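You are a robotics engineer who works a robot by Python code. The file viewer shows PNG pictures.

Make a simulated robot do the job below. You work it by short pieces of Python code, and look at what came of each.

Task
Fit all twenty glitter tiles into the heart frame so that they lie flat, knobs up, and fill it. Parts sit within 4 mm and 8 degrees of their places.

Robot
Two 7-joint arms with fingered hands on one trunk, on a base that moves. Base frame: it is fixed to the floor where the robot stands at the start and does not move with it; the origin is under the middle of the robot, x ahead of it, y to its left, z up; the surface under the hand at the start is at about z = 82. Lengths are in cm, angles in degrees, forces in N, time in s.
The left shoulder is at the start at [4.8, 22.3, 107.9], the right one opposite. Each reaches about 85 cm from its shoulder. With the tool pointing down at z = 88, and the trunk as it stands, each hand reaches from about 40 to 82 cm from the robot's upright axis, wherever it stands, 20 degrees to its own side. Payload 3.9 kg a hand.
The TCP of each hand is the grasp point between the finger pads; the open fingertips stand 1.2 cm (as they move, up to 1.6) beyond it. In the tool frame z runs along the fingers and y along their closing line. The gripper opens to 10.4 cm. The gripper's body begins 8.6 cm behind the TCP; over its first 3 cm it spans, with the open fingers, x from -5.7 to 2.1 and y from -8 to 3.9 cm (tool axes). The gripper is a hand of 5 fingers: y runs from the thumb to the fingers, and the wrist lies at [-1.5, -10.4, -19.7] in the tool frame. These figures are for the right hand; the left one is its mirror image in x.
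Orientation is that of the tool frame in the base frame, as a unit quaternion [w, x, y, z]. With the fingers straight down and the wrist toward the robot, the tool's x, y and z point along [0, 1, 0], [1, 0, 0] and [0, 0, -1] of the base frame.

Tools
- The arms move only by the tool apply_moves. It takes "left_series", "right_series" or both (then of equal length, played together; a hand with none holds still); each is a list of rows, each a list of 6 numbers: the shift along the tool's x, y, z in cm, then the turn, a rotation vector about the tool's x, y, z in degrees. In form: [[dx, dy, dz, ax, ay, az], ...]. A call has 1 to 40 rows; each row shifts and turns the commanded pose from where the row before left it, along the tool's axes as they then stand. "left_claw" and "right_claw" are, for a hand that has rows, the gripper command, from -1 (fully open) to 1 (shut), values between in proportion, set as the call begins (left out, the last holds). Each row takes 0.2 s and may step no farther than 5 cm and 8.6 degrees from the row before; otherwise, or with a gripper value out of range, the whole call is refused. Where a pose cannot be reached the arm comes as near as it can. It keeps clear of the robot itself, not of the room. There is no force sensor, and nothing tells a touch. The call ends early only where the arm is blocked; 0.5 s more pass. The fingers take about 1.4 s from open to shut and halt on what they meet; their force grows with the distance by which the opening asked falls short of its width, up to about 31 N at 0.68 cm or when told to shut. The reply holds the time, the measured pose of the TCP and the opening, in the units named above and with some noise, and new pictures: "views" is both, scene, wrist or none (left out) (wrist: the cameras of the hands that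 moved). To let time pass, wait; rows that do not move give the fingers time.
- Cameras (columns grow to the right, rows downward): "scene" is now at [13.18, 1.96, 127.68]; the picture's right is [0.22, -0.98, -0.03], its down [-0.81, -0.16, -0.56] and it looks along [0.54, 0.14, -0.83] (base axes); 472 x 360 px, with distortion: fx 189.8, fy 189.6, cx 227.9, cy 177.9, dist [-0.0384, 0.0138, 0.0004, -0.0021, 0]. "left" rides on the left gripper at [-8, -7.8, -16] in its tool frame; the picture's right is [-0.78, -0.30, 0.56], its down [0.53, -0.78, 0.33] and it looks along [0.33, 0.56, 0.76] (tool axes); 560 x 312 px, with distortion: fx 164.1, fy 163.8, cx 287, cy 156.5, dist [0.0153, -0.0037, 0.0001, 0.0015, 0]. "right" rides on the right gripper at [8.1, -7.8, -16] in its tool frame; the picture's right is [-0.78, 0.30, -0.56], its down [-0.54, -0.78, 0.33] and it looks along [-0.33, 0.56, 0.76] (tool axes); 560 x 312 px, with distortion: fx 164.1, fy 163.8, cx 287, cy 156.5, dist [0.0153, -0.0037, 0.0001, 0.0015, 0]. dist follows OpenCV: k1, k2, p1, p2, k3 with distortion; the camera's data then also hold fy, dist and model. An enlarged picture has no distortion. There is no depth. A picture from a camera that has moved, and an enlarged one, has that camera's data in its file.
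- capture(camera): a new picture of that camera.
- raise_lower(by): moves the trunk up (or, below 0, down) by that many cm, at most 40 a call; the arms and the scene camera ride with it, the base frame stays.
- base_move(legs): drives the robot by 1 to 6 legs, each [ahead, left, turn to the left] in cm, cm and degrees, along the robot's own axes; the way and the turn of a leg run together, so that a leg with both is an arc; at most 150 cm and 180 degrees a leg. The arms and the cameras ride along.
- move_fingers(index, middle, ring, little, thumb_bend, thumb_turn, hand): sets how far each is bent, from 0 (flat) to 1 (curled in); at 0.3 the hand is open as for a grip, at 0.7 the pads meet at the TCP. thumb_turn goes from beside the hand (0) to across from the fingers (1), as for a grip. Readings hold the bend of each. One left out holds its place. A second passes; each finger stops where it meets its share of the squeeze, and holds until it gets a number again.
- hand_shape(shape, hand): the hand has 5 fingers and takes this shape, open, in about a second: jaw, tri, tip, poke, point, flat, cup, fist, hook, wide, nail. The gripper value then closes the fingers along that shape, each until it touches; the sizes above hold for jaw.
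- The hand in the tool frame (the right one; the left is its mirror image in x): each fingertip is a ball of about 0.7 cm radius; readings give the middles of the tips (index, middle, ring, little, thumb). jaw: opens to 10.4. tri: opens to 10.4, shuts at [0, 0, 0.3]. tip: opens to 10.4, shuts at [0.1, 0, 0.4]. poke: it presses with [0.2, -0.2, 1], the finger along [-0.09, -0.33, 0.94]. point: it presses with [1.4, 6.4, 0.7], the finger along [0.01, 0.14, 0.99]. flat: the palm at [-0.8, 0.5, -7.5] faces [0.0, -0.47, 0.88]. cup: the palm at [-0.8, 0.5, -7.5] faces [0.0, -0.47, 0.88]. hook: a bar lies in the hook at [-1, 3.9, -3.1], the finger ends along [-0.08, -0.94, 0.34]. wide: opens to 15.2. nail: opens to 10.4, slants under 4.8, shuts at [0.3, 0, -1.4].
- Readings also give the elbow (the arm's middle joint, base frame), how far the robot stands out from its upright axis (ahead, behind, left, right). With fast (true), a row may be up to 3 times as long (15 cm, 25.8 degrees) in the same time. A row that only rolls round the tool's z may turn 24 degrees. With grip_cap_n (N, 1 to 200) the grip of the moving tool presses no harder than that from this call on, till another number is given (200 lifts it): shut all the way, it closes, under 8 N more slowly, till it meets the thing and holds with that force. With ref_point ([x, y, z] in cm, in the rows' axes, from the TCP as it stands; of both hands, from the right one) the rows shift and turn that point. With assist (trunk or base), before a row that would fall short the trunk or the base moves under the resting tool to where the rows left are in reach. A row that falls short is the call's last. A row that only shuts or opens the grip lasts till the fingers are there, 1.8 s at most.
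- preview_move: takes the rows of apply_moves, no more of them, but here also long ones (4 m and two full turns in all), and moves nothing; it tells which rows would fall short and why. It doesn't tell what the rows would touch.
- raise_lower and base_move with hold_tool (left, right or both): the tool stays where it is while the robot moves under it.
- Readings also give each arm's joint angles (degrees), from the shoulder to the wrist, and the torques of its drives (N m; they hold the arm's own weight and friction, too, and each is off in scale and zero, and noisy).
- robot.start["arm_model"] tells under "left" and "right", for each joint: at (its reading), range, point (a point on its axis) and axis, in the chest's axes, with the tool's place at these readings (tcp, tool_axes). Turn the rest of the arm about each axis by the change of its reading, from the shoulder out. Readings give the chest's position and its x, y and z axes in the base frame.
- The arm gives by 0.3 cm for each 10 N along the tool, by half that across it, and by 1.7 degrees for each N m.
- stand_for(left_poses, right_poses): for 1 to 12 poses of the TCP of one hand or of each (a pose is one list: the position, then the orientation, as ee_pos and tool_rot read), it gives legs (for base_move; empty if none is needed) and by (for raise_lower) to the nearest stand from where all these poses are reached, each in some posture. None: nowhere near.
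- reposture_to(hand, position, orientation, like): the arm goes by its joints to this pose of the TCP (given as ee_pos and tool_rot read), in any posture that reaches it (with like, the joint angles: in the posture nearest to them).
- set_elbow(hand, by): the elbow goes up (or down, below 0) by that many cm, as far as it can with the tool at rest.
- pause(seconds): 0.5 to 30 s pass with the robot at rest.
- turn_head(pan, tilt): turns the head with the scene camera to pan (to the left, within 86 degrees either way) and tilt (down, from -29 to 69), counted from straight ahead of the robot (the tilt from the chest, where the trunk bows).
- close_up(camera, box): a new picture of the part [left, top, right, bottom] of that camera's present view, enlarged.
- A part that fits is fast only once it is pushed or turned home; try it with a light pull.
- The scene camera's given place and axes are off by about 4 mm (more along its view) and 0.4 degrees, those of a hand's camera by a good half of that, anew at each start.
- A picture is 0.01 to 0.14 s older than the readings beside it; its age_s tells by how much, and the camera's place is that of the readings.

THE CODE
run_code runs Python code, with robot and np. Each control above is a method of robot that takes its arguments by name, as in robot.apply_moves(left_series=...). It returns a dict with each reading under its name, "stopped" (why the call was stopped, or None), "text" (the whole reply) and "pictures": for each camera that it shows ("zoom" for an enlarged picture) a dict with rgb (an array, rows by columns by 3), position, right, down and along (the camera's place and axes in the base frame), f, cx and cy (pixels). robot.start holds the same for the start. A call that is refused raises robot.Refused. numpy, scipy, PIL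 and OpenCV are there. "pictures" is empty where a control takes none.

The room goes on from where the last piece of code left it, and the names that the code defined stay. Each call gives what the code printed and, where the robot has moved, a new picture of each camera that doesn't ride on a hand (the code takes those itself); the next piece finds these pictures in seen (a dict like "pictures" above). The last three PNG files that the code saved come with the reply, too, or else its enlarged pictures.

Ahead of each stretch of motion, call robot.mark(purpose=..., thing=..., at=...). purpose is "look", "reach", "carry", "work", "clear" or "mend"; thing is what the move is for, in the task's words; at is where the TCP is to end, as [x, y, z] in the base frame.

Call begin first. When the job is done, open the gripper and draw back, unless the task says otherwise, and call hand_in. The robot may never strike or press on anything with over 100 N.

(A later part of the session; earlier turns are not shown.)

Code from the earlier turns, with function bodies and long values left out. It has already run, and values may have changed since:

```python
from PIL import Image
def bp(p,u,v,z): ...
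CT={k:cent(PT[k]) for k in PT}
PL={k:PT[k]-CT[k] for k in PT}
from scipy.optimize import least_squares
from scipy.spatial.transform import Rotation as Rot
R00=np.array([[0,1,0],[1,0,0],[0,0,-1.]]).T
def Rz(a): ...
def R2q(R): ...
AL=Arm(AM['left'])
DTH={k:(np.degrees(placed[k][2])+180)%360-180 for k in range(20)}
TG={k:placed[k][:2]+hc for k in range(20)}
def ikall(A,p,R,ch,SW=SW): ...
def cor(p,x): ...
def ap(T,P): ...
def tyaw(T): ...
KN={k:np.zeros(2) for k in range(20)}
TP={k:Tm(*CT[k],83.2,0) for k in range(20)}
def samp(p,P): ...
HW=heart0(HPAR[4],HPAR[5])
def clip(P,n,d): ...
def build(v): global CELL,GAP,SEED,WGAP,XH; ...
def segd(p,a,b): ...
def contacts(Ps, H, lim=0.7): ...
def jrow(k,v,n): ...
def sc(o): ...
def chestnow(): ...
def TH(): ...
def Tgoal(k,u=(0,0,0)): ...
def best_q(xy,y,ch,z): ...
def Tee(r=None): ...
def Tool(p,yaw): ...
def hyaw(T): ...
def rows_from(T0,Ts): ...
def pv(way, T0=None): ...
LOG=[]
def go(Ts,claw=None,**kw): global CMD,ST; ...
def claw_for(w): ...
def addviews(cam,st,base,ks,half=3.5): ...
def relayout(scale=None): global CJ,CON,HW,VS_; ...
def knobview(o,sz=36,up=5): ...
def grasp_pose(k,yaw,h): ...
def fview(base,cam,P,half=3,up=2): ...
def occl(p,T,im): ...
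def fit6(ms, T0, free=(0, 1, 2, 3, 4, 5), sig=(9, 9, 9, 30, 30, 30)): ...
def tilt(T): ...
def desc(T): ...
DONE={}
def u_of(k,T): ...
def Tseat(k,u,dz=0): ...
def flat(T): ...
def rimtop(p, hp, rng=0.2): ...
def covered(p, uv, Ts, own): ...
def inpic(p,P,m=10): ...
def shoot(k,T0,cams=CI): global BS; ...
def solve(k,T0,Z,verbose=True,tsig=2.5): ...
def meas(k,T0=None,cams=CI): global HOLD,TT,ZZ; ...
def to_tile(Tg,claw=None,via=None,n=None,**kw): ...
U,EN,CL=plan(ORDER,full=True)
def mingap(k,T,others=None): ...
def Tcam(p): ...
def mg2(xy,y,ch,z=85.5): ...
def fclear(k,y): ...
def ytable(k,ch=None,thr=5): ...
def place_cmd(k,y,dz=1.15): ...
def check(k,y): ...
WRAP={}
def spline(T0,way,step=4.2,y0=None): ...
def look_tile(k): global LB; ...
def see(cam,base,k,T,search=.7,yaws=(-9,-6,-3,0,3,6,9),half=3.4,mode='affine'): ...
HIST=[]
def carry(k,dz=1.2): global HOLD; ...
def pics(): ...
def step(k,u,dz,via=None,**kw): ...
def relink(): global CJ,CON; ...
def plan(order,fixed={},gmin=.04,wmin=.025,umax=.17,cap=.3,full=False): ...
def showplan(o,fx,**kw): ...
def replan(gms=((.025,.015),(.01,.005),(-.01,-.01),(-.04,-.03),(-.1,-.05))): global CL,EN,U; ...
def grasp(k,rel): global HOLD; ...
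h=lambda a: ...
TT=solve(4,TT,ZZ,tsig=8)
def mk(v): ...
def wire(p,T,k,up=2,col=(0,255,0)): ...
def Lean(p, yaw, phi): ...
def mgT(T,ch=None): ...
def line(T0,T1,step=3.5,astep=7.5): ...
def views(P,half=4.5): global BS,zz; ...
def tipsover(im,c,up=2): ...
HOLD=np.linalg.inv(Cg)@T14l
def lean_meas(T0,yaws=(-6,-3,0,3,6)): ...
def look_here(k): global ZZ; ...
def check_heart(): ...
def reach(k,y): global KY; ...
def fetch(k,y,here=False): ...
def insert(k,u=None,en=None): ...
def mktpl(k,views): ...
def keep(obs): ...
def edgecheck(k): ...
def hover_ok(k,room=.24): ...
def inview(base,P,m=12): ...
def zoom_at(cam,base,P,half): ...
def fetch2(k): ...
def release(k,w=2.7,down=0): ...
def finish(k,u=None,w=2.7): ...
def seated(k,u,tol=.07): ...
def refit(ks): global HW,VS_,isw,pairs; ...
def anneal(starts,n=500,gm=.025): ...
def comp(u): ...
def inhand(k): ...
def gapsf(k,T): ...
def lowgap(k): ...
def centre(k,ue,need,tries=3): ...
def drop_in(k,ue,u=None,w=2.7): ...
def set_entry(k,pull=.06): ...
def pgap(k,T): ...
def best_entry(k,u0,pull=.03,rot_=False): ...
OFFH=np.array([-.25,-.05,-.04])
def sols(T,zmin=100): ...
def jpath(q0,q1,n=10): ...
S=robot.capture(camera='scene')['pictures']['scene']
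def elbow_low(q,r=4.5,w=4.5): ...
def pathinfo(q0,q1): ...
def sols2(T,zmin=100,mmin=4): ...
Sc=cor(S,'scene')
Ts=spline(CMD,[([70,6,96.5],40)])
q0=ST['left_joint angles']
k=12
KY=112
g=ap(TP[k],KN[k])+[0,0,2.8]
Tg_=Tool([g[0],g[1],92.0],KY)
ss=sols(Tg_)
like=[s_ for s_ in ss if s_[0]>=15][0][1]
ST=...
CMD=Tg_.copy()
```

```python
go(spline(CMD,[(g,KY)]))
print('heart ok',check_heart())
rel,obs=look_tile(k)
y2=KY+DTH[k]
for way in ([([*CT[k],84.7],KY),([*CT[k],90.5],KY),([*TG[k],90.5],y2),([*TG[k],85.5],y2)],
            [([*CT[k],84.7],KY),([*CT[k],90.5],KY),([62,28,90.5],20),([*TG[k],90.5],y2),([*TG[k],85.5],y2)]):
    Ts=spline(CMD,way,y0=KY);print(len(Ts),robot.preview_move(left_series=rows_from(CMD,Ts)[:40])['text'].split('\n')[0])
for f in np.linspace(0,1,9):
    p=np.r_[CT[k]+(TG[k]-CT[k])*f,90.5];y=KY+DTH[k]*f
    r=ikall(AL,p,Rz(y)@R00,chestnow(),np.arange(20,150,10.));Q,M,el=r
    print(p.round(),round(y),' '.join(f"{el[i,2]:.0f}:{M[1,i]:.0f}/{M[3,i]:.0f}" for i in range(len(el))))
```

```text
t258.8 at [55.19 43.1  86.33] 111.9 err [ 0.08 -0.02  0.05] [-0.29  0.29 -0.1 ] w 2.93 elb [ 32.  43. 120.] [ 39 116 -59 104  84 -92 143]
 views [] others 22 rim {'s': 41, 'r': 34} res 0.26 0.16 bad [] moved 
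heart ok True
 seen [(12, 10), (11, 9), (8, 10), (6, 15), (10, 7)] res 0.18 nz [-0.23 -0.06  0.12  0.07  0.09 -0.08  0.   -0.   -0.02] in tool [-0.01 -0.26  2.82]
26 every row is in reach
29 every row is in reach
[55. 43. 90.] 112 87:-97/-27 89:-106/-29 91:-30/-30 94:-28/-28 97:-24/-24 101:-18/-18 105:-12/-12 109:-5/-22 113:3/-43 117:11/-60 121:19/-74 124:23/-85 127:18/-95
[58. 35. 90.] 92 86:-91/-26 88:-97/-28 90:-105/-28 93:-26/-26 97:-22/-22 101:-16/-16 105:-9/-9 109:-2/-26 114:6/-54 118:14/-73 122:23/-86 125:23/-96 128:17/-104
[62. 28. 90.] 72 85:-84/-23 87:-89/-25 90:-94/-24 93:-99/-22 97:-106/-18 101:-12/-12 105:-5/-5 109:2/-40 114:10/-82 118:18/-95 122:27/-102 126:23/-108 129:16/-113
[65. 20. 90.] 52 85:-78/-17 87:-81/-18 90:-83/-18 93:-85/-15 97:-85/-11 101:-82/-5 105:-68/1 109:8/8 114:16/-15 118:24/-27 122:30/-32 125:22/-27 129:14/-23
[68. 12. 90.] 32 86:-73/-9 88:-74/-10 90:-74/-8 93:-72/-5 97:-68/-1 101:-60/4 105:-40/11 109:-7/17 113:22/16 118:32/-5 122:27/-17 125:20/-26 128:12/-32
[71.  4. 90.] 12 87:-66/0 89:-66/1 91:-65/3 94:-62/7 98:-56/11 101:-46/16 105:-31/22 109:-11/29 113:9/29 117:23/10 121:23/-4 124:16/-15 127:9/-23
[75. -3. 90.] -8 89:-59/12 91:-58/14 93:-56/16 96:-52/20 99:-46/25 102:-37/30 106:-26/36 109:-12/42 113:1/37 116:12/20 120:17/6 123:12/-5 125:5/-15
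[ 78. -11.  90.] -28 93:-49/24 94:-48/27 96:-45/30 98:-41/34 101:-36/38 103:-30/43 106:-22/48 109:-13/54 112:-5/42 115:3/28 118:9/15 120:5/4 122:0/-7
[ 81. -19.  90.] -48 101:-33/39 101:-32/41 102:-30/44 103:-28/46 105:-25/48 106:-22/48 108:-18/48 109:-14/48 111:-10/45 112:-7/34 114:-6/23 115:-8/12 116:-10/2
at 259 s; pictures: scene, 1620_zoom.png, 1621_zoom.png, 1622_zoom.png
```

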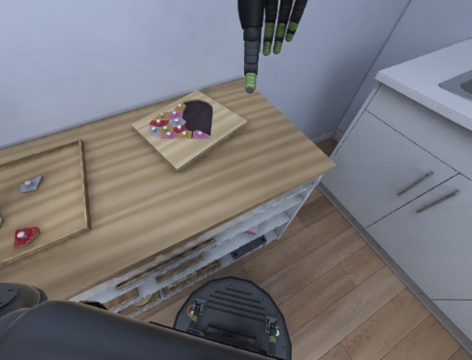

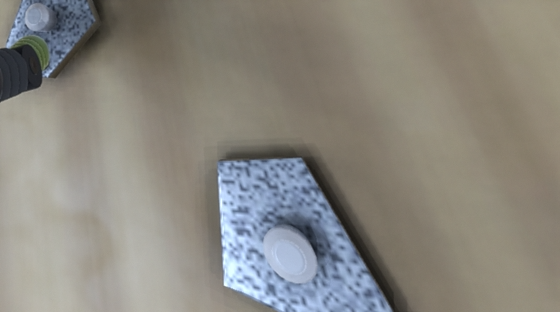

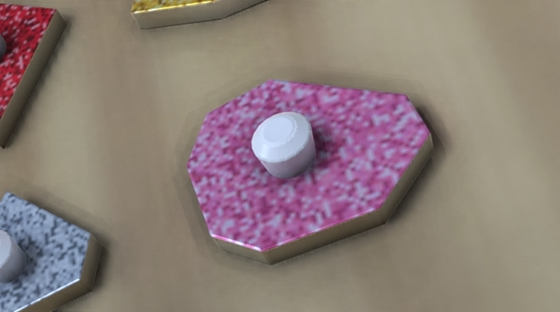

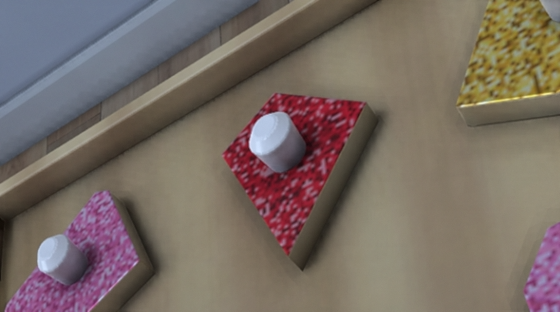

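```python
def branch(T,b=3):
    r=ikall(AL,T[:3,3],T[:3,:3],chestnow(),np.arange(30,140,10.));Q,M,el=r
    return [(round(float(M[b,i])),Q[b,i].round().astype(int).tolist(),el[i].round().tolist()) for i in range(len(el))]
Th_=Tool([*TG[12],92],KY+DTH[12])
for b in branch(Th_): print(b)
qs=sols(Tool([*CT[12],91],KY));print(qs)
jpath(qs[1][1],branch(Th_)[4][1])
# a plain least-change emulation of the rows
def emu(Ts,q,gain=0.0,verbose=True):
    c,C=chestnow();q=np.array(q,float);out=[]
    for T in Ts:
        qp=q.copy()
        def f(x):
            P,R,pts,axs=AL.fk(x);P=c+C@P;R=C@R
            lim=np.maximum(0,12-np.minimum(x-AL.rg[:,0],AL.rg[:,1]-x))
            return np.r_[(P-T[:3,3])*20,np.degrees(Rot.from_matrix(R@T[:3,:3].T).as_rotvec())*10,(x-qp)*.1,lim*.1]
        q=least_squares(f,np.clip(q,AL.rg[:,0]+.01,AL.rg[:,1]-.01),bounds=(AL.rg[:,0],AL.rg[:,1])).x
        P,R,pts,axs=AL.fk(q);out.append((T[:3,3].round(),round(hyaw(T)),q.round(),(c+C@pts[3]).round(),round(float(np.linalg.norm(c+C@P-T[:3,3])),1)))
    if verbose:
        for o in out[::2]+[out[-1]]: print(*o)
    return out
for way in ([([*CT[k],90.5],KY),([*TG[k],90.5],y2),([*TG[k],86.5],y2)],[([*CT[k],90.5],KY),([62,28,90.5],20),([*TG[k],90.5],y2),([*TG[k],86.5],y2)]):
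    emu(spline(CMD,way,y0=KY),ST['left_joint angles']);print()
```

```text
(40, [84, 20, -26, 40, 40, -75, -12], [51.0, 6.0, 102.0])
(42, [86, 23, -36, 40, 49, -73, -10], [51.0, 7.0, 103.0])
(45, [88, 25, -47, 40, 58, -70, -8], [52.0, 8.0, 104.0])
(48, [91, 27, -57, 40, 66, -67, -6], [52.0, 9.0, 106.0])
(48, [94, 29, -68, 40, 75, -63, -5], [52.0, 9.0, 107.0])
(48, [98, 30, -80, 40, 84, -60, -4], [52.0, 10.0, 108.0])
(48, [101, 30, -91, 40, 93, -56, -4], [52.0, 10.0, 110.0])
(45, [105, 30, -102, 40, 103, -53, -4], [52.0, 10.0, 111.0])
(34, [109, 29, -113, 40, 113, -50, -6], [52.0, 9.0, 113.0])
(23, [112, 27, -124, 40, 124, -47, -8], [52.0, 9.0, 114.0])
(12, [115, 25, -135, 40, 136, -44, -11], [51.0, 8.0, 116.0])
[(11, [54, 116, -59, 104, 81, -104, 138], [30.0, 44.0, 117.0]), (19, [40, 120, -54, 104, 87, -96, 139], [31.0, 43.0, 121.0]), (22, [29, 125, -51, 104, 92, -88, 139], [32.0, 40.0, 125.0]), (18, [19, 129, -50, 104, 98, -80, 139], [33.0, 38.0, 127.0])]
0.0 [55.1 42.9 90.9] z [-0.   -0.01 -1.  ] elb [ 30.9  42.6 121.2] cam [ 65.  39. 107.]
0.1 [59.  39.2 87. ] z [-0.07 -0.19 -0.98] elb [ 33.5  43.3 116.6] cam [ 69.  36. 103.]
0.2 [62.9 34.6 83.8] z [-0.15 -0.32 -0.93] elb [ 36.3  42.7 112.4] cam [ 73.  32. 100.]
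0.3 [66.7 29.2 81.5] z [-0.24 -0.4  -0.89] elb [ 39.4  41.  108.6] cam [75. 26. 99.]
0.4 [70.2 23.2 80.1] z [-0.32 -0.42 -0.85] elb [ 42.5  38.3 105.6] cam [77. 20. 98.]
0.5 [73.3 16.6 79.7] z [-0.38 -0.39 -0.84] elb [ 45.5  34.6 103.5] cam [78. 13. 98.]
0.6 [76.1  9.7 80.3] z [-0.41 -0.32 -0.85] elb [ 48.2  30.2 102.3] cam [78.  6. 99.]
0.7 [78.3  2.5 81.9] z [-0.38 -0.24 -0.89] elb [ 50.4  25.3 102.2] cam [ 77.  -1. 101.]
0.8 [79.9 -4.7 84.4] z [-0.31 -0.15 -0.94] elb [ 51.9  20.  102.9] cam [ 76.  -7. 103.]
0.9 [ 80.9 -11.9  87.9] z [-0.17 -0.06 -0.98] elb [ 52.5  14.6 104.6] cam [ 73. -13. 106.]
1.0 [ 81.1 -18.9  92.2] z [ 0.01 -0.   -1.  ] elb [ 52.2   9.3 106.9] cam [ 70. -18. 108.]
[55. 43. 87.] 112 [ 39. 117. -58. 104.  84. -92. 142.] [ 32.  43. 120.] 0.0
[56. 41. 90.] 106 [ 39. 118. -51. 107.  84. -96. 139.] [ 32.  43. 120.] 0.0
[59. 35. 90.] 90 [ 37. 112. -42. 112.  78. -99. 134.] [ 34.  42. 118.] 0.0
[61. 29. 90.] 75 [  33.  103.  -31.  115.   70. -104.  126.] [ 37.  42. 115.] 0.0
[64. 23. 90.] 59 [  37.   87.  -23.  115.   56. -113.  111.] [ 41.  40. 107.] 0.0
[66. 17. 90.] 43 [  49.   76.  -30.  113.   47. -114.   96.] [ 44.  36. 102.] 0.0
[69. 10. 90.] 28 [  57.   68.  -36.  109.   42. -108.   83.] [ 46.  33. 101.] 0.0
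[71.  4. 90.] 12 [  63.   61.  -40.  103.   40. -101.   69.] [48. 29. 99.] 0.0
[74. -2. 90.] -4 [ 67.  54. -42.  94.  41. -92.  54.] [50. 25. 99.] 0.0
[76. -8. 90.] -19 [ 72.  46. -44.  81.  44. -83.  36.] [51. 20. 99.] 0.0
[ 79. -14.  90.] -35 [ 78.  36. -45.  64.  50. -75.  15.] [ 52.  15. 100.] 0.0
[ 81. -19.  89.] -48 [ 84.  26. -45.  41.  56. -67.  -8.] [ 52.   8. 102.] 0.0
[ 81. -19.  87.] -48 [ 82.  25. -45.  40.  56. -65.  -8.] [ 51.   8. 101.] 0.0
[ 81. -19.  87.] -48 [ 82.  25. -45.  40.  56. -65.  -8.] [ 51.   8. 101.] 0.0

[55. 43. 87.] 112 [ 39. 117. -58. 104.  84. -92. 142.] [ 32.  43. 120.] 0.0
[56. 42. 90.] 104 [ 40. 120. -54. 108.  83. -93. 136.] [ 31.  43. 121.] 0.0
[57. 39. 90.] 88 [ 41. 121. -53. 113.  78. -89. 128.] [ 31.  43. 121.] 0.0
[58. 37. 90.] 73 [ 42. 121. -52. 118.  73. -83. 120.] [ 30.  43. 122.] 0.0
[59. 34. 90.] 57 [ 43. 122. -53. 121.  69. -76. 110.] [ 30.  43. 122.] 0.0
[60. 31. 90.] 41 [ 44. 122. -53. 123.  66. -68.  99.] [ 29.  43. 121.] 0.0
[62. 28. 90.] 25 [ 44. 121. -52. 123.  65. -60.  87.] [ 30.  43. 121.] 0.0
[65. 22. 90.] 11 [ 42. 111. -43. 120.  65. -62.  76.] [ 34.  43. 117.] 0.0
[68. 14. 90.] 0 [ 44.  91. -33. 115.  60. -74.  63.] [ 40.  41. 109.] 0.0
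[71.  6. 90.] -11 [ 55.  72. -35. 106.  54. -82.  48.] [ 45.  35. 102.] 0.0
[74. -1. 90.] -22 [ 65.  58. -39.  93.  52. -82.  34.] [49. 28. 99.] 0.0
[77. -9. 90.] -33 [ 73.  45. -43.  76.  52. -78.  19.] [51. 20. 99.] 0.0
[ 80. -16.  90.] -44 [ 82.  31. -45.  51.  55. -71.   0.] [ 52.  11. 102.] 0.0
[ 81. -19.  87.] -48 [ 83.  25. -45.  40.  56. -66.  -8.] [ 51.   8. 102.] 0.0
[ 81. -19.  86.] -48 [ 82.  25. -45.  40.  56. -65.  -8.] [ 51.   8. 101.] 0.0
at 259 s; pictures: none, as the robot has not moved
```

```python
Told_=LOG[-3][0];print(Told_[:3,3].round(1),round(hyaw(Told_)))
bb=branch(Told_);print(bb[:4])
p=Told_[:3,3]
for b in bb[1:3]:
    o=emu(spline(Told_,[([p[0],p[1],90],hyaw(Told_)),([*CT[12],90],118),(g,118)]),b[1]);print()
```

```text
[ 79.9 -13.8  85.5] 6
[(27, [69, 19, -24, 59, 5, -88, 46], [49.0, 6.0, 95.0]), (28, [72, 23, -34, 59, 13, -87, 51], [50.0, 8.0, 96.0]), (29, [75, 26, -44, 59, 22, -86, 56], [51.0, 9.0, 98.0]), (31, [79, 29, -55, 59, 30, -84, 60], [51.0, 10.0, 100.0])]
[ 80. -14.  86.] 6 [ 72.  23. -34.  59.  14. -88.  51.] [50.  8. 96.] 0.0
[ 79. -12.  90.] 10 [ 73.  25. -33.  65.  13. -96.  53.] [50.  9. 97.] 0.0
[76. -4. 90.] 25 [  66.   33.  -29.   81.   11. -110.   64.] [50. 14. 95.] 0.0
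[72.  3. 90.] 39 [  73.   52.  -51.   92.   36. -115.   91.] [ 51.  24. 100.] 0.0
[69. 11. 90.] 54 [  87.   67.  -73.  100.   53. -115.  112.] [ 49.  30. 106.] 0.0
[66. 18. 90.] 69 [ 105.   77.  -96.  106.   63. -115.  125.] [ 45.  35. 109.] 0.0
[63. 26. 90.] 84 [ 154.   84. -147.  107.   68. -115.  134.] [ 42.  39. 111.] 0.5
[59. 33. 90.] 98 [ 150.   88. -147.   96.   67. -115.  136.] [ 41.  40. 109.] 5.7
[56. 41. 90.] 113 [  73.  108.  -70.  104.   74. -115.  141.] [ 32.  45. 112.] 0.0
[55. 43. 87.] 118 [  69.  110.  -74.  101.   76. -108.  144.] [ 31.  45. 113.] 0.0
[55. 43. 86.] 118 [  68.  110.  -74.  101.   76. -107.  145.] [ 32.  45. 113.] 0.0

[ 80. -14.  86.] 6 [ 76.  26. -44.  59.  22. -87.  55.] [51.  9. 98.] 0.0
[ 79. -12.  90.] 10 [ 77.  29. -43.  65.  22. -94.  58.] [51. 11. 99.] 0.0
[76. -4. 90.] 25 [  70.   38.  -40.   81.   21. -108.   71.] [51. 16. 97.] 0.0
[72.  3. 90.] 39 [  73.   52.  -51.   92.   36. -115.   91.] [ 51.  24. 100.] 0.0
[69. 11. 90.] 54 [  87.   67.  -73.  100.   53. -115.  112.] [ 49.  30. 106.] 0.0
[66. 18. 90.] 69 [ 105.   77.  -96.  106.   63. -115.  125.] [ 45.  35. 109.] 0.0
[63. 26. 90.] 84 [ 154.   84. -147.  107.   68. -115.  134.] [ 42.  39. 111.] 0.5
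[59. 33. 90.] 98 [ 150.   88. -147.   96.   67. -115.  136.] [ 41.  40. 109.] 5.7
[56. 41. 90.] 113 [  73.  108.  -70.  104.   74. -115.  141.] [ 32.  45. 112.] 0.0
[55. 43. 87.] 118 [  69.  110.  -74.  101.   76. -108.  144.] [ 31.  45. 113.] 0.0
[55. 43. 86.] 118 [  68.  110.  -74.  101.   76. -107.  145.] [ 32.  45. 113.] 0.0
at 259 s; pictures: none, as the robot has not moved
```

```python
def safe(Ts,q=None,verbose=False):
    o=emu(Ts,ST['left_joint angles'] if q is None else q,verbose=verbose);Qs=np.array([x[2] for x in o]);Mg=np.minimum(Qs-AL.rg[:,0],AL.rg[:,1]-Qs)
    zmin=min(x[3][2] for x in o);err=max(x[4] for x in o);print(' emu: elbow min',zmin,'margins',Mg.min(0),'err',err,'end',o[-1][2],o[-1][3]);safe.q=o[-1][2]
    return zmin>=94 and err<.2 and Mg[:,5].min()>8
VIA={}
def carry(k,dz=1.2):
    global HOLD
    Tg=Tseat(k,U[k]+np.r_[EN[k],0],dz);Tn=CMD@HOLD
    C=Tg@np.linalg.inv(flat(Tn))@CMD;p1=C[:3,3]-OFFH;p0=CMD[:3,3]
    y2=KY+DTH[k]+WRAP.get(k,0);y1=y2+(hyaw(C)-y2+180)%360-180
    Ts=spline(CMD,[([p0[0],p0[1],90.5],KY)]+VIA.get(k,[])+[([p1[0],p1[1],90.5],y1),(p1,y1)],y0=KY)
    if not safe(Ts): print('carry not safe');return
    robot.mark(purpose='carry',thing='glitter tile',at=[float(p1[0]),float(p1[1]),float(p1[2]-dz)])
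    if not go(Ts): return
    T0=CMD@HOLD;T0[:3,3]+=OFFH;meas(k,T0);HIST.append((k,'hover',CMD.copy(),TT.copy(),Tee()))
    print(' vs expected',(TT[:3,3]-T0[:3,3]).round(2),round(tyaw(TT)-tyaw(T0),1),'gaps',mingap(k,TT));pics()
VIA[12]=[([62,28,90.5],20)]
keep(obs)
if grasp(12,rel):
    carry(12);print('U',U[k].round(3),'EN',EN[k].round(2),'CL',CL[k].round(2))
```

```text
t259.6 at [55.45 42.92 84.71] 111.9 err [ 0.08 -0.11  0.08] [-0.16  0.2  -0.1 ] w 2.84 elb [ 33.  43. 119.] [ 38 114 -60 103  83 -90 144]
t261.4 at [55.45 42.93 84.75] 111.9 err [ 0.08 -0.1   0.12] [-0.16  0.2  -0.1 ] w 0.55 elb [ 33.  43. 119.] [ 38 115 -60 103  83 -90 144]
 in hand [ 0.11 -0.27  1.2 ] turned 6.6 tilt [-0.3  0.4] area 5.4 0.9 tips [[-0.8, 0.8, 0.4], [0.8, 0.7, 0.5], [-0.1, -1.5, 0.3]]
 emu: elbow min 99.0 margins [85. 25. 88. 21. 80. 21. 28.] err 0.0 end [ 83.  24. -45.  39.  60. -66. -16.] [ 51.   8. 102.]
t268.5 at [ 80.33 -19.61  86.7 ] -54.1 err [ 0.18  0.05 -0.09] [ 0.14 -0.07  0.07] w 0.76 elb [ 51.   7. 101.] [ 81  24 -40  40  56 -68 -16]
 views [('s', 7.6), ('l', 5.4), ('r', 7.5)] others 25 rim {'s': 29, 'l': 27, 'r': 17} res 0.25 0.25 bad [] moved 
 tile 12 [ 80.183 -19.216  85.589] yaw -157.36 tilt [2.2 0.2] dz 1.242 u [-1.035 -0.182  2.168] sd [0.02 0.01 0.02 0.24 0.27 0.17]
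 vs expected [0.35 0.18 0.04] 2.2 gaps {19: 0.265, -1: 0.22}
U [-0.    -0.    -0.001] EN [-1.42 -0.22] CL 0.3
at 268 s; pictures: scene, a.png
```

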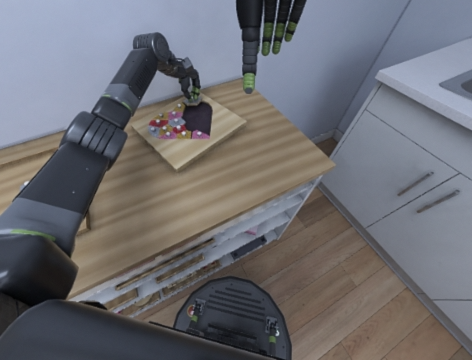

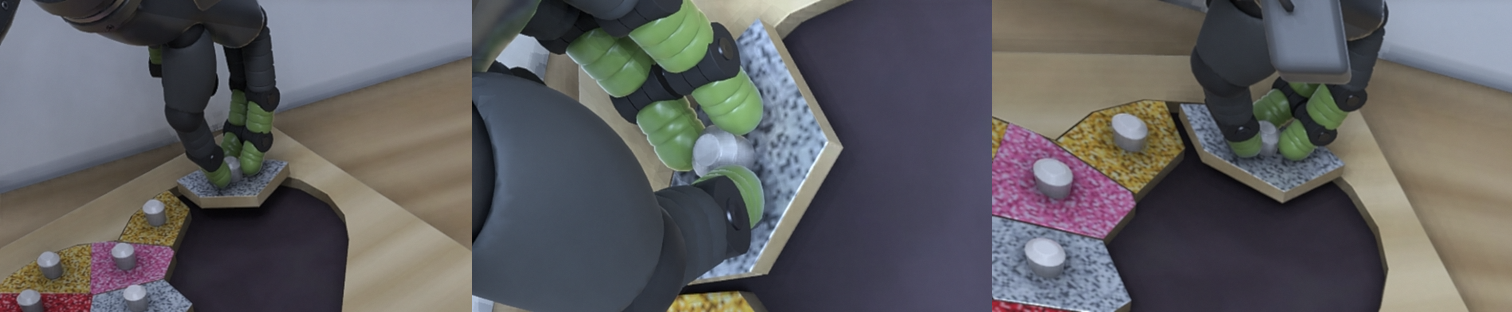

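```python
hover_ok(12);finish(12)
```

```text
goal [-0.    -0.    -0.001] {19: 0.083, -1: 0.047}
t270.9 at [ 80.99 -19.12  85.53] -56.3 err [ 0.    0.   -0.01] [-0.13  0.13  0.11] w 0.7 elb [ 51.   8. 101.] [ 80  24 -39  39  56 -65 -21]
 views [('s', 7.2), ('l', 5.4), ('r', 6.8)] others 25 rim {'s': 26, 'l': 54, 'r': 17} res 0.31 0.32 bad [] moved 
 tile 12 [ 80.878 -18.733  84.375] yaw -158.18 tilt [-0.3 -0. ] dz 0.028 u [-0.213  0.017  1.352] sd [0.01 0.01 0.02 0.25 0.29 0.17]
 asked [ 0.9   0.54 -1.24] miss [-0.2  -0.06  0.03] 1.41 gaps {19: 0.035, -1: 0.09}
t271.6 at [ 81.18 -19.12  85.61] -57.6 err [-0.01 -0.06  0.1 ] [-0.21 -0.05  0.21] w 0.7 elb [ 51.   7. 101.] [ 81  24 -38  36  57 -65 -24]
 views [('s', 7.2), ('l', 5.4), ('r', 6.3)] others 25 rim {'s': 26, 'l': 48, 'r': 17} res 0.28 0.3 bad [] moved 
 tile 12 [ 81.11  -18.641  84.355] yaw -158.86 tilt [-0.1 -0.1] dz 0.008 u [0.037 0.019 0.67 ] sd [0.01 0.01 0.02 0.25 0.28 0.16]
 asked [ 0.2   0.06 -0.03] miss [0.03 0.03 0.01] 0.73 gaps {19: 0.043, -1: 0.007}
t272.3 at [ 81.19 -19.12  85.66] -57.6 err [ 0.   -0.06  0.15] [-0.32 -0.09  0.2 ] w 0.56 elb [ 51.   7. 101.] [ 81  24 -38  36  57 -65 -24]
t273.9 at [ 81.16 -19.09  85.56] -57.7 err [-0.03 -0.03  0.05] [-0.21 -0.05  0.1 ] w 3.2 elb [ 51.   7. 101.] [ 81  24 -38  36  57 -65 -24]
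 views [('s', 6.8), ('l', 9.7), ('r', 7.5)] others 25 rim {'s': 26, 'l': 49, 'r': 17} res 0.29 0.33 bad [] moved 
 tile 12 [ 81.141 -18.676  84.341] yaw -159.61 tilt [-0.1 -0.1] dz -0.006 u [ 0.053 -0.024 -0.084] sd [0.01 0.01 0.02 0.27 0.26 0.16]
 release moved [ 0.03 -0.03 -0.01] -0.75 gaps {19: 0.12, -1: -0.012}
 knob in tool [ 0.14 -0.16  1.12] tips [[-1.0, 2.0, 0.4], [1.0, 2.1, 0.3], [-0.1, -2.5, 0.3]]
plan gm 0.025 5:0.30 15:0.14 18:0.30 16:0.28 8:0.30 10:0.30 11:0.18 6:0.16
at 274 s; pictures: scene, a.png
```

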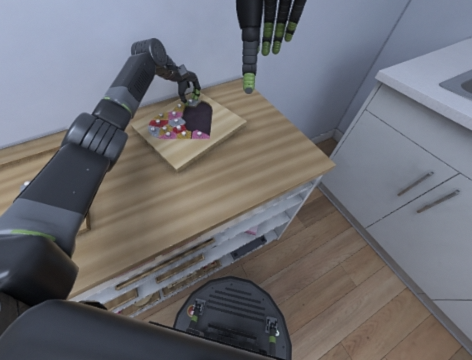

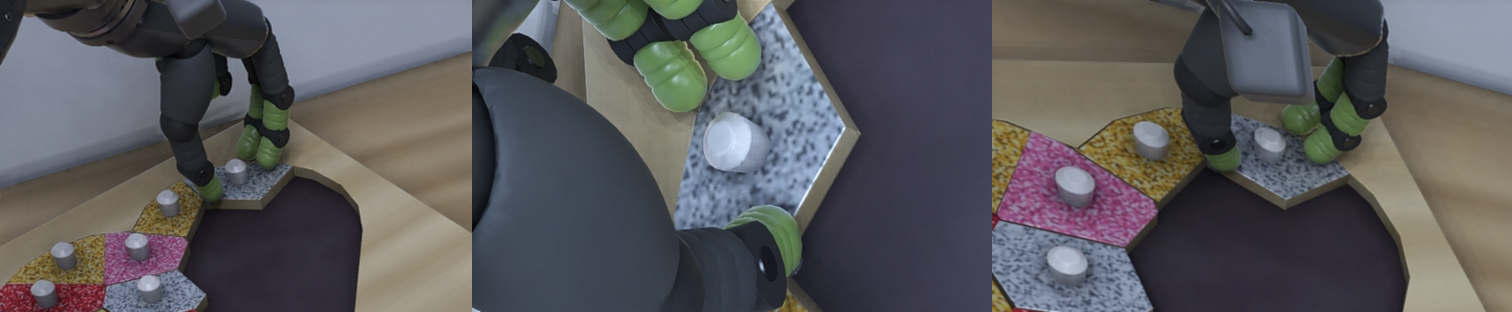

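```python
RVIA={}
def reach_Ts(k,y):
    p=CMD[:3,3];y0=hyaw(CMD);g=ap(TP[k],KN[k])+[0,0,2.8];up=[]
    for dz in(.35,.9,1.6):
        T=CMD.copy();T[2,3]+=dz;up.append(T)
    return up+spline(up[-1],[([p[0],p[1],90],y0)]+RVIA.get(k,[])+[([g[0],g[1],90],y),(g,y)]),g
def reach(k,y):
    global KY
    Ts,g=reach_Ts(k,y)
    if not safe(Ts): print('reach not safe');return False
    KY=y;robot.mark(purpose='reach',thing='glitter tile',at=[float(g[0]),float(g[1]),float(g[2]-1.6)])
    return go(Ts)
def dry(k,y):
    Ts,g=reach_Ts(k,y);a=safe(Ts);y2=y+DTH[k]+WRAP.get(k,0)
    T2=spline(Tool([g[0],g[1],84.7],y),[([g[0],g[1],90.5],y)]+VIA.get(k,[])+[([*TG[k],90.5],y2),([*TG[k],85.5],y2)],y0=y);b=safe(T2,safe.q)
    print(k,y,a,b,check(k,y))
ch=chestnow()
print([(y,round(mg2(CT[5],y,ch)),round(mg2(CT[5],y,ch,90)),round(mg2(TG[5],y+DTH[5],ch))) for y in range(-26,6,3)])
dry(5,-13);print(U[5],EN[5],CL[5])
```

```text
[(-26, -50, -50, 34), (-23, 10, 10, 31), (-20, 14, 15, 29), (-17, 19, 19, 26), (-14, 23, 23, 23), (-11, 27, 28, 20), (-8, 32, 32, 17), (-5, 31, 32, 13), (-2, 30, 31, 10), (1, 29, 30, -50), (4, 29, 29, -50)]
 emu: elbow min 98.0 margins [ 87.  28.  50.  34.  20.  38. 110.] err 0.0 end [ 81. 113. -97.  44. 144. -58. -62.] [ 29.  46. 111.]
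 emu: elbow min 111.0 margins [ 0.  0. 48. 35. 20. 42. 74.] err 6.3 end [-66. 147.  58.  75.  70. -64.  98.] [ 52.  12. 115.]
5 -13 True False every row is in reach
[-0.02454832 -0.02848733 -0.00235855] [-0.33151844  0.58005247] 0.3
at 274 s; pictures: scene
```

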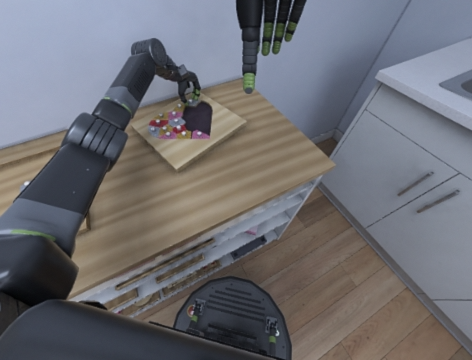

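```python
k=5;y=-13
Ts,g=reach_Ts(k,y);safe(Ts,verbose=True);qa=safe.q.copy();y2=y+DTH[k]
for via in ([],[([68,25,90.5],-13)],[([66,25,90.5],-25)],[([72,25,90.5],-13)],[([60,20,90.5],-13)]):
    T2=spline(Tool([g[0],g[1],84.7],y),[([g[0],g[1],90.5],y)]+via+[([*TG[k],90.5],y2),([*TG[k],85.5],y2)],y0=y);print(via,safe(T2,qa,verbose=not via))
```

```text
[ 81. -19.  86.] -58 [ 81.  23. -38.  36.  57. -65. -24.] [ 51.   7. 101.] 0.0
[ 81. -19.  87.] -58 [ 83.  23. -38.  36.  57. -67. -24.] [ 51.   7. 102.] 0.0
[ 81. -18.  90.] -57 [ 83.  26. -38.  41.  57. -70. -21.] [ 52.   8. 102.] 0.0
[ 79. -10.  90.] -53 [ 73.  40. -35.  64.  59. -76. -10.] [51. 17. 99.] 0.0
[77. -2. 90.] -48 [ 63.  52. -30.  78.  63. -77.  -5.] [49. 25. 98.] 0.0
[75.  6. 90.] -44 [ 52.  66. -24.  87.  70. -74.  -1.] [46. 32. 99.] 0.0
[73. 14. 90.] -39 [ 36.  85. -21.  93.  85. -60.   0.] [ 41.  39. 106.] 0.0
[71. 22. 90.] -35 [ 39. 105. -42.  94. 106. -42.  -8.] [ 36.  42. 115.] 0.0
[70. 30. 90.] -30 [ 48. 113. -58.  92. 119. -39. -20.] [ 32.  43. 117.] 0.0
[68. 38. 90.] -26 [ 57. 117. -70.  86. 128. -41. -32.] [ 29.  44. 117.] 0.0
[66. 46. 90.] -21 [ 64. 119. -79.  76. 134. -46. -42.] [ 28.  45. 116.] 0.0
[64. 54. 90.] -17 [ 70. 118. -84.  62. 139. -53. -51.] [ 27.  46. 114.] 0.0
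[62. 61. 88.] -13 [ 77. 113. -92.  44. 142. -59. -60.] [ 29.  46. 112.] 0.0
[62. 61. 86.] -13 [ 81. 113. -97.  44. 144. -58. -62.] [ 29.  46. 111.] 0.0
[62. 61. 86.] -13 [ 81. 113. -97.  44. 144. -58. -62.] [ 29.  46. 111.] 0.0
 emu: elbow min 98.0 margins [ 87.  28.  50.  34.  20.  38. 110.] err 0.0 end [ 81. 113. -97.  44. 144. -58. -62.] [ 29.  46. 111.]
[62. 61. 86.] -13 [ 82. 112. -99.  43. 144. -57. -62.] [ 29.  46. 111.] 0.0
[62. 60. 90.] -13 [ 75. 115. -89.  47. 141. -59. -58.] [ 29.  46. 113.] 0.0
[64. 52. 90.] -10 [ 65. 122. -83.  71. 136. -45. -39.] [ 26.  45. 117.] 0.0
[65. 44. 90.] -7 [ 50. 125. -74.  88. 130. -32. -19.] [ 27.  44. 121.] 0.0
[67. 36. 90.] -5 [ 27. 129. -61. 100. 125. -19.   3.] [ 31.  39. 126.] 0.0
[68. 28. 90.] -2 [  1. 139. -46. 106. 130.  -5.  19.] [ 36.  30. 132.] 0.0
[70. 20. 90.] 1 [ -7. 141. -31. 109.  83. -14.  77.] [ 39.  27. 132.] 0.0
[71. 11. 90.] 3 [-16. 142. -14. 107.  82. -26.  88.] [ 42.  24. 131.] 0.0
[73.  3. 90.] 6 [-27. 145.   3. 100.  86. -36.  92.] [ 45.  20. 129.] 0.0
[74. -5. 90.] 9 [-40. 147.  22.  89.  88. -50.  93.] [ 48.  16. 125.] 0.0
[ 76. -13.  90.] 12 [-61. 147.  56.  72.  76. -71.  89.] [ 51.  12. 117.] 0.0
[ 77. -21.  90.] 14 [-66. 147.  64.  72.  70. -71.  93.] [ 52.  12. 115.] 4.9
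[ 77. -22.  86.] 15 [-66. 147.  59.  74.  70. -65.  97.] [ 52.  12. 115.] 6.1
[ 77. -22.  86.] 15 [-66. 147.  58.  75.  70. -64.  98.] [ 52.  12. 115.] 6.3
 emu: elbow min 111.0 margins [ 0.  0. 48. 35. 20. 42. 74.] err 6.3 end [-66. 147.  58.  75.  70. -64.  98.] [ 52.  12. 115.]
[] False
 emu: elbow min 111.0 margins [ 0.  0. 48. 35. 20. 42. 74.] err 6.3 end [-66. 147.  58.  75.  70. -64.  98.] [ 52.  12. 115.]
[([68, 25, 90.5], -13)] False
 emu: elbow min 111.0 margins [ 0.  0. 48. 34. 20. 43. 74.] err 6.3 end [-66. 147.  58.  75.  70. -64.  98.] [ 52.  12. 115.]
[([66, 25, 90.5], -25)] False
 emu: elbow min 111.0 margins [ 0.  0. 48. 41. 20. 43. 74.] err 6.3 end [-66. 147.  58.  75.  70. -64.  98.] [ 52.  12. 115.]
[([72, 25, 90.5], -13)] False
 emu: elbow min 111.0 margins [ 0.  0. 48. 18.  0. 41. 73.] err 6.3 end [-66. 147.  58.  75.  70. -64.  98.] [ 52.  12. 115.]
[([60, 20, 90.5], -13)] False
at 274 s; pictures: none, as the robot has not moved
```

```python
def safe(Ts,q=None,verbose=False):
    o=emu(Ts,ST['left_joint angles'] if q is None else q,verbose=verbose);Qs=np.array([x[2] for x in o]);Mg=np.minimum(Qs-AL.rg[:,0],AL.rg[:,1]-Qs)
    zmin=min(x[3][2] for x in o);err=max(x[4] for x in o);print(' emu: elbow min',zmin,'margins',Mg.min(0),'err',err,'end',o[-1][2],o[-1][3]);safe.q=o[-1][2]
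    ok=zmin>=94 and Mg[:,5].min()>8
    if q is None:
        t=robot.preview_move(left_series=rows_from(CMD,Ts if len(Ts)<=40 else Ts[-1::-2][::-1]))['text'].split('\n')[0]
        if 'every' not in t: print(t);return False
    return ok
fetch(5,-13)
```

```text
every row is in reach
 emu: elbow min 98.0 margins [ 87.  28.  50.  34.  20.  38. 110.] err 0.0 end [ 81. 113. -97.  44. 144. -58. -62.] [ 29.  46. 111.]
t280.2 at [62.23 61.08 86.22] -13.3 err [ 0.02  0.06 -0.06] [ 0.11  0.23 -0.32] w 2.85 elb [ 29.  46. 110.] [ 83 113 -96  45 139 -58 -59]
 views [] others 24 rim {'s': 29, 'r': 23} res 0.36 0.3 bad [] moved  12:[ 0.02 -0.02 -0.11]
 seen [(5, 15), (10, 10), (6, 15), (11, 10), (8, 9)] res 0.24 nz [-0.07 -0.06 -0.03  0.04  0.06  0.02  0.01  0.   -0.04] in tool [0.06 0.06 2.76]
t281.3 at [62.31 60.88 84.74] -13.3 err [-0.    0.03  0.05] [-0.05  0.25 -0.32] w 2.74 elb [ 29.  46. 110.] [ 86 113 -99  45 140 -57 -60]
t283.1 at [62.31 60.87 84.75] -13.3 err [-0.    0.02  0.06] [-0.05  0.25 -0.32] w 0.64 elb [ 29.  46. 110.] [ 86 113 -99  45 140 -57 -60]
 in hand [0.21 0.13 1.23] turned 1.9 tilt [1.1 0.6] area 7.8 0.96 tips [[-0.8, 1.0, 0.4], [0.9, 1.2, 0.4], [0.1, -1.0, 0.2]]
 emu: elbow min 110.0 margins [ 0.  0. 49. 35. 25. 41. 77.] err 5.6 end [-66. 147.  60.  74.  70. -65.  95.] [ 52.  12. 115.]
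t290.0 at [ 76.98 -21.79  86.78] 12.2 err [ 0.02  0.07 -0.04] [-0.07 -0.09  0.06] w 0.61 elb [ 50.   2. 101.] [ 83  15 -52  47  21 -89  67]
 views [('s', 11.6), ('l', 6.9)] others 20 rim {'s': 22, 'l': 15, 'r': 16} res 0.33 0.09 bad [] moved 
 tile 5 [ 77.143 -21.48   85.618] yaw 28.89 tilt [-0.4 -0.9] dz 1.271 u [0.064 0.665 1.24 ] sd [0.01 0.01 0.01 0.29 0.26 0.17]
 vs expected [0.35 0.26 0.07] 1.4 gaps {12: -0.208}
U [-0.025 -0.028 -0.002] EN [-0.33  0.58] CL 0.3
at 290 s; pictures: scene, a.png
```

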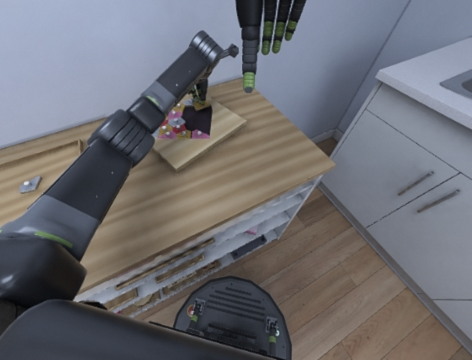

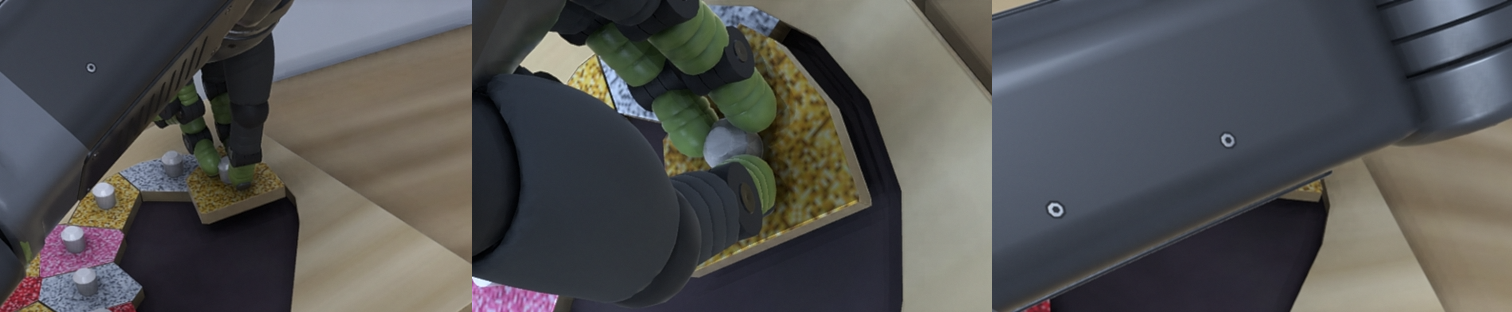

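```python
ue=best_entry(5,U[5]+np.r_[EN[5],0],.05);EN[5]=(ue-U[5])[:2]
print(hover_ok(5),u_of(5,TT)-ue)
if min(mingap(5,Tseat(5,ue)).values(),default=1)>.27 and np.hypot(*(u_of(5,TT)-ue)[:2])<.8: finish(5)
```

```text
entry [-0.67  0.96 -0.14] {12: 0.459, -1: 0.458}
HOVER CHECK ['pos'] []
False [ 0.73371958 -0.29899401  0.02399589]
 goal [-0.025 -0.028 -0.002] {12: 0.161, -1: 0.015}
t292.2 at [ 77.34 -22.45  85.49] 10.9 err [ 0.21  0.07 -0.06] [-0.05  0.08  0.14] w 0.62 elb [ 49.   2. 100.] [ 82  14 -51  45  21 -86  66]
 views [('s', 11.7), ('l', 6.8)] others 15 rim {'s': 21, 'l': 4, 'r': 17} res 0.25 0.2 bad [] moved 
 tile 5 [ 77.315 -22.113  84.341] yaw 27.61 tilt [ 0.2 -0.1] dz -0.006 u [-0.004  0.013 -0.041] sd [0.02 0.01 0.01 0.3  0.28 0.19]
 asked [ 0.17 -0.68 -1.27] miss [ 0.    0.05 -0.01] 0.09 gaps {12: 0.122, -1: 0.059}
t292.9 at [ 77.36 -22.44  85.5 ] 10.9 err [ 0.23  0.08 -0.05] [-0.05  0.08  0.14] w 0.62 elb [ 49.   2. 100.] [ 82  14 -51  45  21 -86  66]
t294.7 at [ 77.35 -22.43  85.49] 10.9 err [ 0.22  0.09 -0.06] [-0.05  0.08  0.14] w 3.0 elb [ 49.   2. 100.] [ 82  14 -51  45  21 -86  66]
 views [('s', 9.6), ('l', 11.9)] others 15 rim {'s': 21, 'l': 2, 'r': 17} res 0.22 0.18 bad [] moved 
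 tile 5 [ 77.304 -22.13   84.341] yaw 26.65 tilt [ 0.1 -0.1] dz -0.006 u [-0.02   0.001 -0.998] sd [0.02 0.02 0.01 0.31 0.27 0.17]
 release moved [-0.01 -0.02 -0.  ] -0.96 gaps {12: 0.146, -1: 0.02}
 knob in tool [0.24 0.13 1.2 ] tips [[-1.0, 2.1, 0.4], [0.9, 2.3, 0.4], [-0.1, -2.2, 0.2]]
plan gm 0.025 15:0.12 18:0.26 16:0.28 8:0.30 10:0.30 11:0.18 6:0.17
at 295 s; pictures: scene, a.png
```

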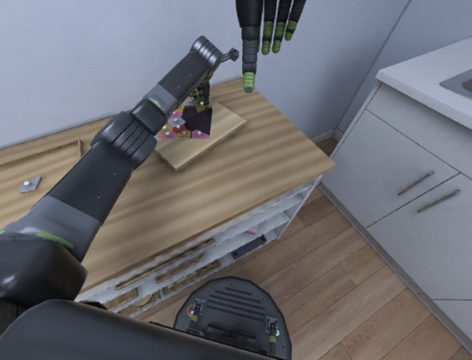

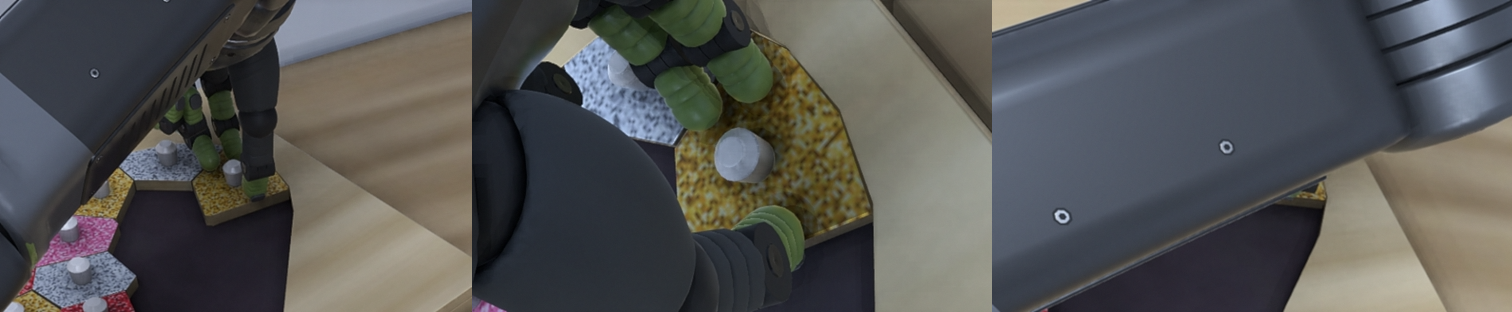

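```python
k=15
ue=best_entry(k,U[k]+np.r_[EN[k],0]);print(U[k],EN[k],CL[k],mingap(k,Tseat(k,U[k])))
ytable(15);dry(15,-60)
import PIL.ImageDraw as ImageDraw
def drawplan(cur=None,ue=None,fn='plan.png'):
    Hi=np.linalg.inv(TH());im=Image.new('RGB',(900,900),'white');d=ImageDraw.Draw(im);c0=HW.mean(0);sc=32
    f=lambda P:[(450-(p[1]-c0[1])*sc,450-(p[0]-c0[0])*sc) for p in P]
    d.polygon(f(HW),outline='black')
    for j in range(20):
        T=DONE[j] if j in DONE else Tseat(j,U[j]);P=ap(Hi@T,PL[j])[:,:2];d.polygon(f(P),outline='blue',fill=(200,200,255) if j in DONE else None);d.text(f([P.mean(0)])[0],str(j),fill='black')
    if cur is not None: d.polygon(f(ap(Hi@Tseat(cur,ue),PL[cur])[:,:2]),outline='red')
    im.save(fn)
drawplan(15,ue)
```

```text
entry [-0.08  0.05 -1.02] {0: 0.126, 5: 0.113, 12: 0.239, 19: 0.13}
[ 0.08455024 -0.         -0.01784545] [-0.15827046  0.05255351] 0.12020889473902435 {0: 0.153, 5: 0.14, 12: 0.087, 19: 0.025}
15 [45.7 59.8] [ 77.3 -17. ] 34 -80>-46:11/56/0.6 -70>-36:18/58/0.6 -60>-26:22/54/0.9 -50>-16:18/52/0.7 -40>-6:14/46/0.6 -30>4:10/43/0.6 -20>14:8/37/0.6 -10>24:5/35/0.4
 emu: elbow min 97.0 margins [72. 11. 52. 22. 34. 16. 68.] err 0.0 end [  98.  126.  -95.   46.  129.  -96. -104.] [ 22.  47. 108.]
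 emu: elbow min 102.0 margins [71. 14. 51. 31. 34. 18. 68.] err 0.0 end [ 84.  38. -70.  66.  53. -66.  39.] [ 52.  14. 102.]
15 -60 True True every row is in reach
at 295 s; pictures: scene, plan.png
```

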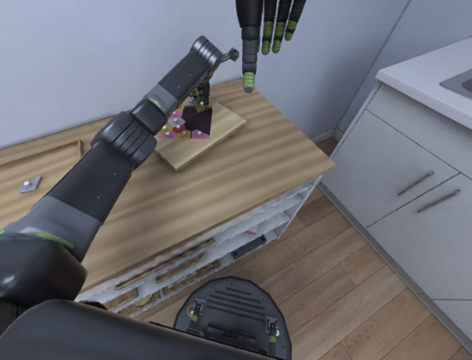

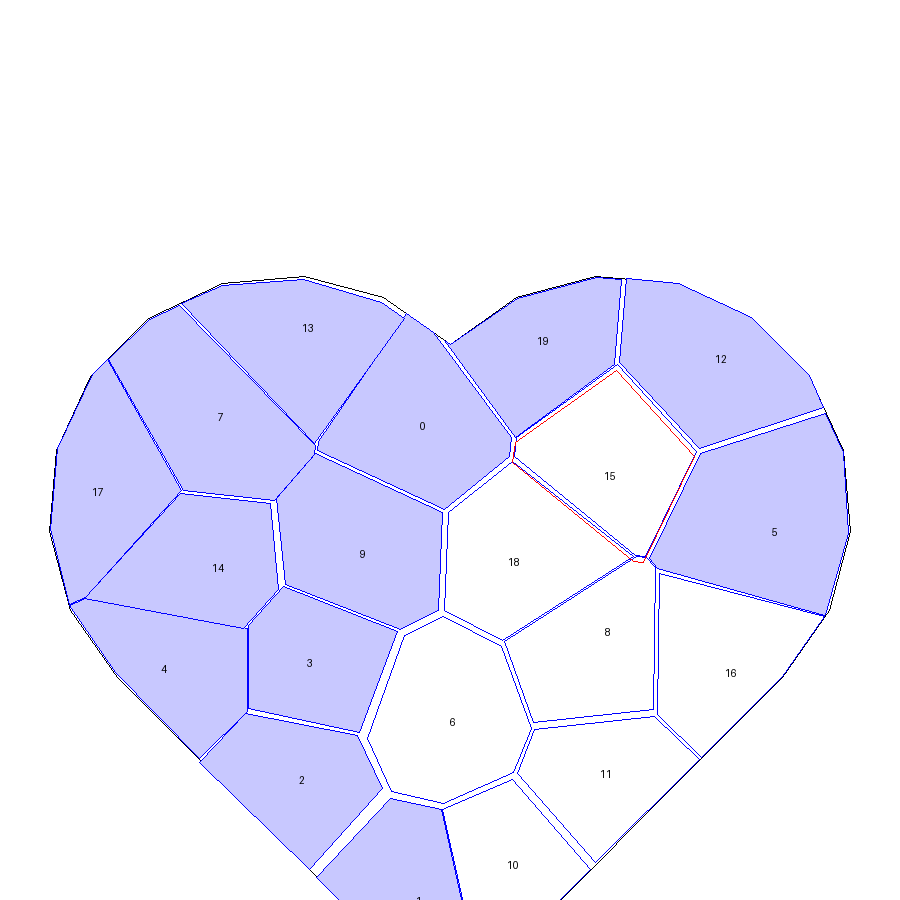

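```python
ue_r=best_entry(k,ue,.02,True)
for d in ([-.3,.1],[-.5,.2],[-.8,.4],[-1.2,.5]):
    for th in (-8,-4,0,4,8):
        u_=np.array([d[0],d[1],np.radians(th)]);print(d,th,mingap(k,Tseat(k,u_)))
```

```text
entry [-0.09  0.05 -1.02] {0: 0.125, 5: 0.113, 12: 0.242, 19: 0.132}
[-0.3, 0.1] -8 {0: 0.081, 5: -0.079, 12: 0.193, 19: 0.044}
[-0.3, 0.1] -4 {0: 0.101, 5: -0.002, 12: 0.32, 19: 0.18}
[-0.3, 0.1] 0 {0: 0.109, 5: 0.027, 12: 0.443, 19: 0.291}
[-0.3, 0.1] 4 {0: 0.103, 5: -0.119, 12: 0.337, 19: 0.171}
[-0.3, 0.1] 8 {0: 0.236, 5: -0.275, 12: 0.239, 19: 0.062}
[-0.5, 0.2] -8 {0: 0.034, 5: -0.076, 12: 0.402, 19: 0.166}
[-0.5, 0.2] -4 {0: 0.042, 5: 0.001, 12: 0.53, 19: 0.294}
[-0.5, 0.2] 0 {0: 0.041, 5: 0.034, 19: 0.393}
[-0.5, 0.2] 4 {0: 0.18, 5: -0.096, 12: 0.551, 19: 0.272}
[-0.5, 0.2] 8 {0: 0.307, 5: -0.237, 12: 0.448, 19: 0.163}
[-0.8, 0.4] -8 {0: -0.08, 5: -0.027, 19: 0.332}
[-0.8, 0.4] -4 {0: 0.016, 5: 0.05, 19: 0.437}
[-0.8, 0.4] 0 {0: 0.148, 5: 0.089, 19: 0.515}
[-0.8, 0.4] 4 {0: 0.276, 5: -0.016, 19: 0.394}
[-0.8, 0.4] 8 {0: 0.379, 5: -0.133, 19: 0.285}
[-1.2, 0.5] -8 {0: 0.144, 5: -0.111}
[-1.2, 0.5] -4 {0: 0.264, 5: -0.035}
[-1.2, 0.5] 0 {0: 0.396, 5: 0.012}
[-1.2, 0.5] 4 {0: 0.514, 5: -0.065}
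[-1.2, 0.5] 8 {0: 0.592, 5: -0.153, 19: 0.547}
at 295 s; pictures: none, as the robot has not moved
```

```python
EN[k]=(ue-U[k])[:2]
OFFH=np.array([-.05,.08,-.02])
fetch(15,-60)
```

```text
every row is in reach
 emu: elbow min 97.0 margins [72. 11. 52. 22. 34. 16. 68.] err 0.0 end [  98.  126.  -95.   46.  129.  -96. -104.] [ 22.  47. 108.]
t301.3 at [45.68 59.79 86.28] -60.1 err [ 0.03 -0.09 -0.  ] [-0.19 -0.17 -0.09] w 2.97 elb [ 21.  47. 108.] [  95  126  -96   48  132  -94 -104]
 views [] others 26 rim {'s': 19, 'r': 16} res 0.28 0.23 bad [] moved  13:[ 0.03 -0.    0.23] 2:[ 0.03 -0.01  0.05] 1:[ 0.03 -0.02  0.07]
 seen [(15, 9), (16, 11), (18, 11), (8, 9)] res 0.15 nz [ 0.   -0.2  -0.09  0.15  0.17 -0.19 -0.   -0.02 -0.07] in tool [0.18 0.04 2.79]
t302.2 at [45.75 59.67 84.59] -60.1 err [ 0.06 -0.1  -0.07] [-0.19 -0.17 -0.09] w 2.75 elb [ 21.  47. 108.] [  98  126  -98   48  132  -93 -104]
t303.8 at [45.8  59.7  84.57] -60.0 err [ 0.11 -0.07 -0.09] [-0.08 -0.14  0.02] w 0.78 elb [ 21.  47. 108.] [  98  126  -98   48  132  -93 -104]
 in hand [ 0.19 -0.18  1.13] turned 2.3 tilt [ 0.  -0.2] area 4.5 0.93 tips [[-0.8, 0.7, 0.3], [0.9, 0.8, 0.3], [0.1, -1.3, 0.3]]
 emu: elbow min 102.0 margins [74. 14. 50. 31. 31. 19. 68.] err 0.0 end [ 83.  37. -65.  65.  53. -68.  33.] [ 52.  14. 102.]
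t310.3 at [ 77.26 -17.15  86.71] -29.1 err [0.04 0.14 0.01] [-0.12  0.2   0.07] w 0.64 elb [ 52.  13. 100.] [ 79  35 -55  66  48 -72  30]
 views [('s', 3.5), ('l', 4.1), ('r', 3.6)] others 33 rim {'s': 22, 'l': 18, 'r': 14} res 0.32 0.21 bad [] moved  1:[-0.02  0.01 -0.04]
 tile 15 [ 77.221 -17.02   85.562] yaw 33.34 tilt [2.  0.1] dz 1.215 u [-0.034  0.004 -1.131] sd [0.01 0.01 0.02 0.43 0.32 0.23]
 vs expected [ 0.06 -0.03  0.02] -0.1 gaps {0: 0.179, 5: 0.099, 12: 0.141, 19: 0.111}
U [ 0.085 -0.    -0.018] EN [-0.17  0.05] CL 0.12
at 310 s; pictures: scene, a.png
```

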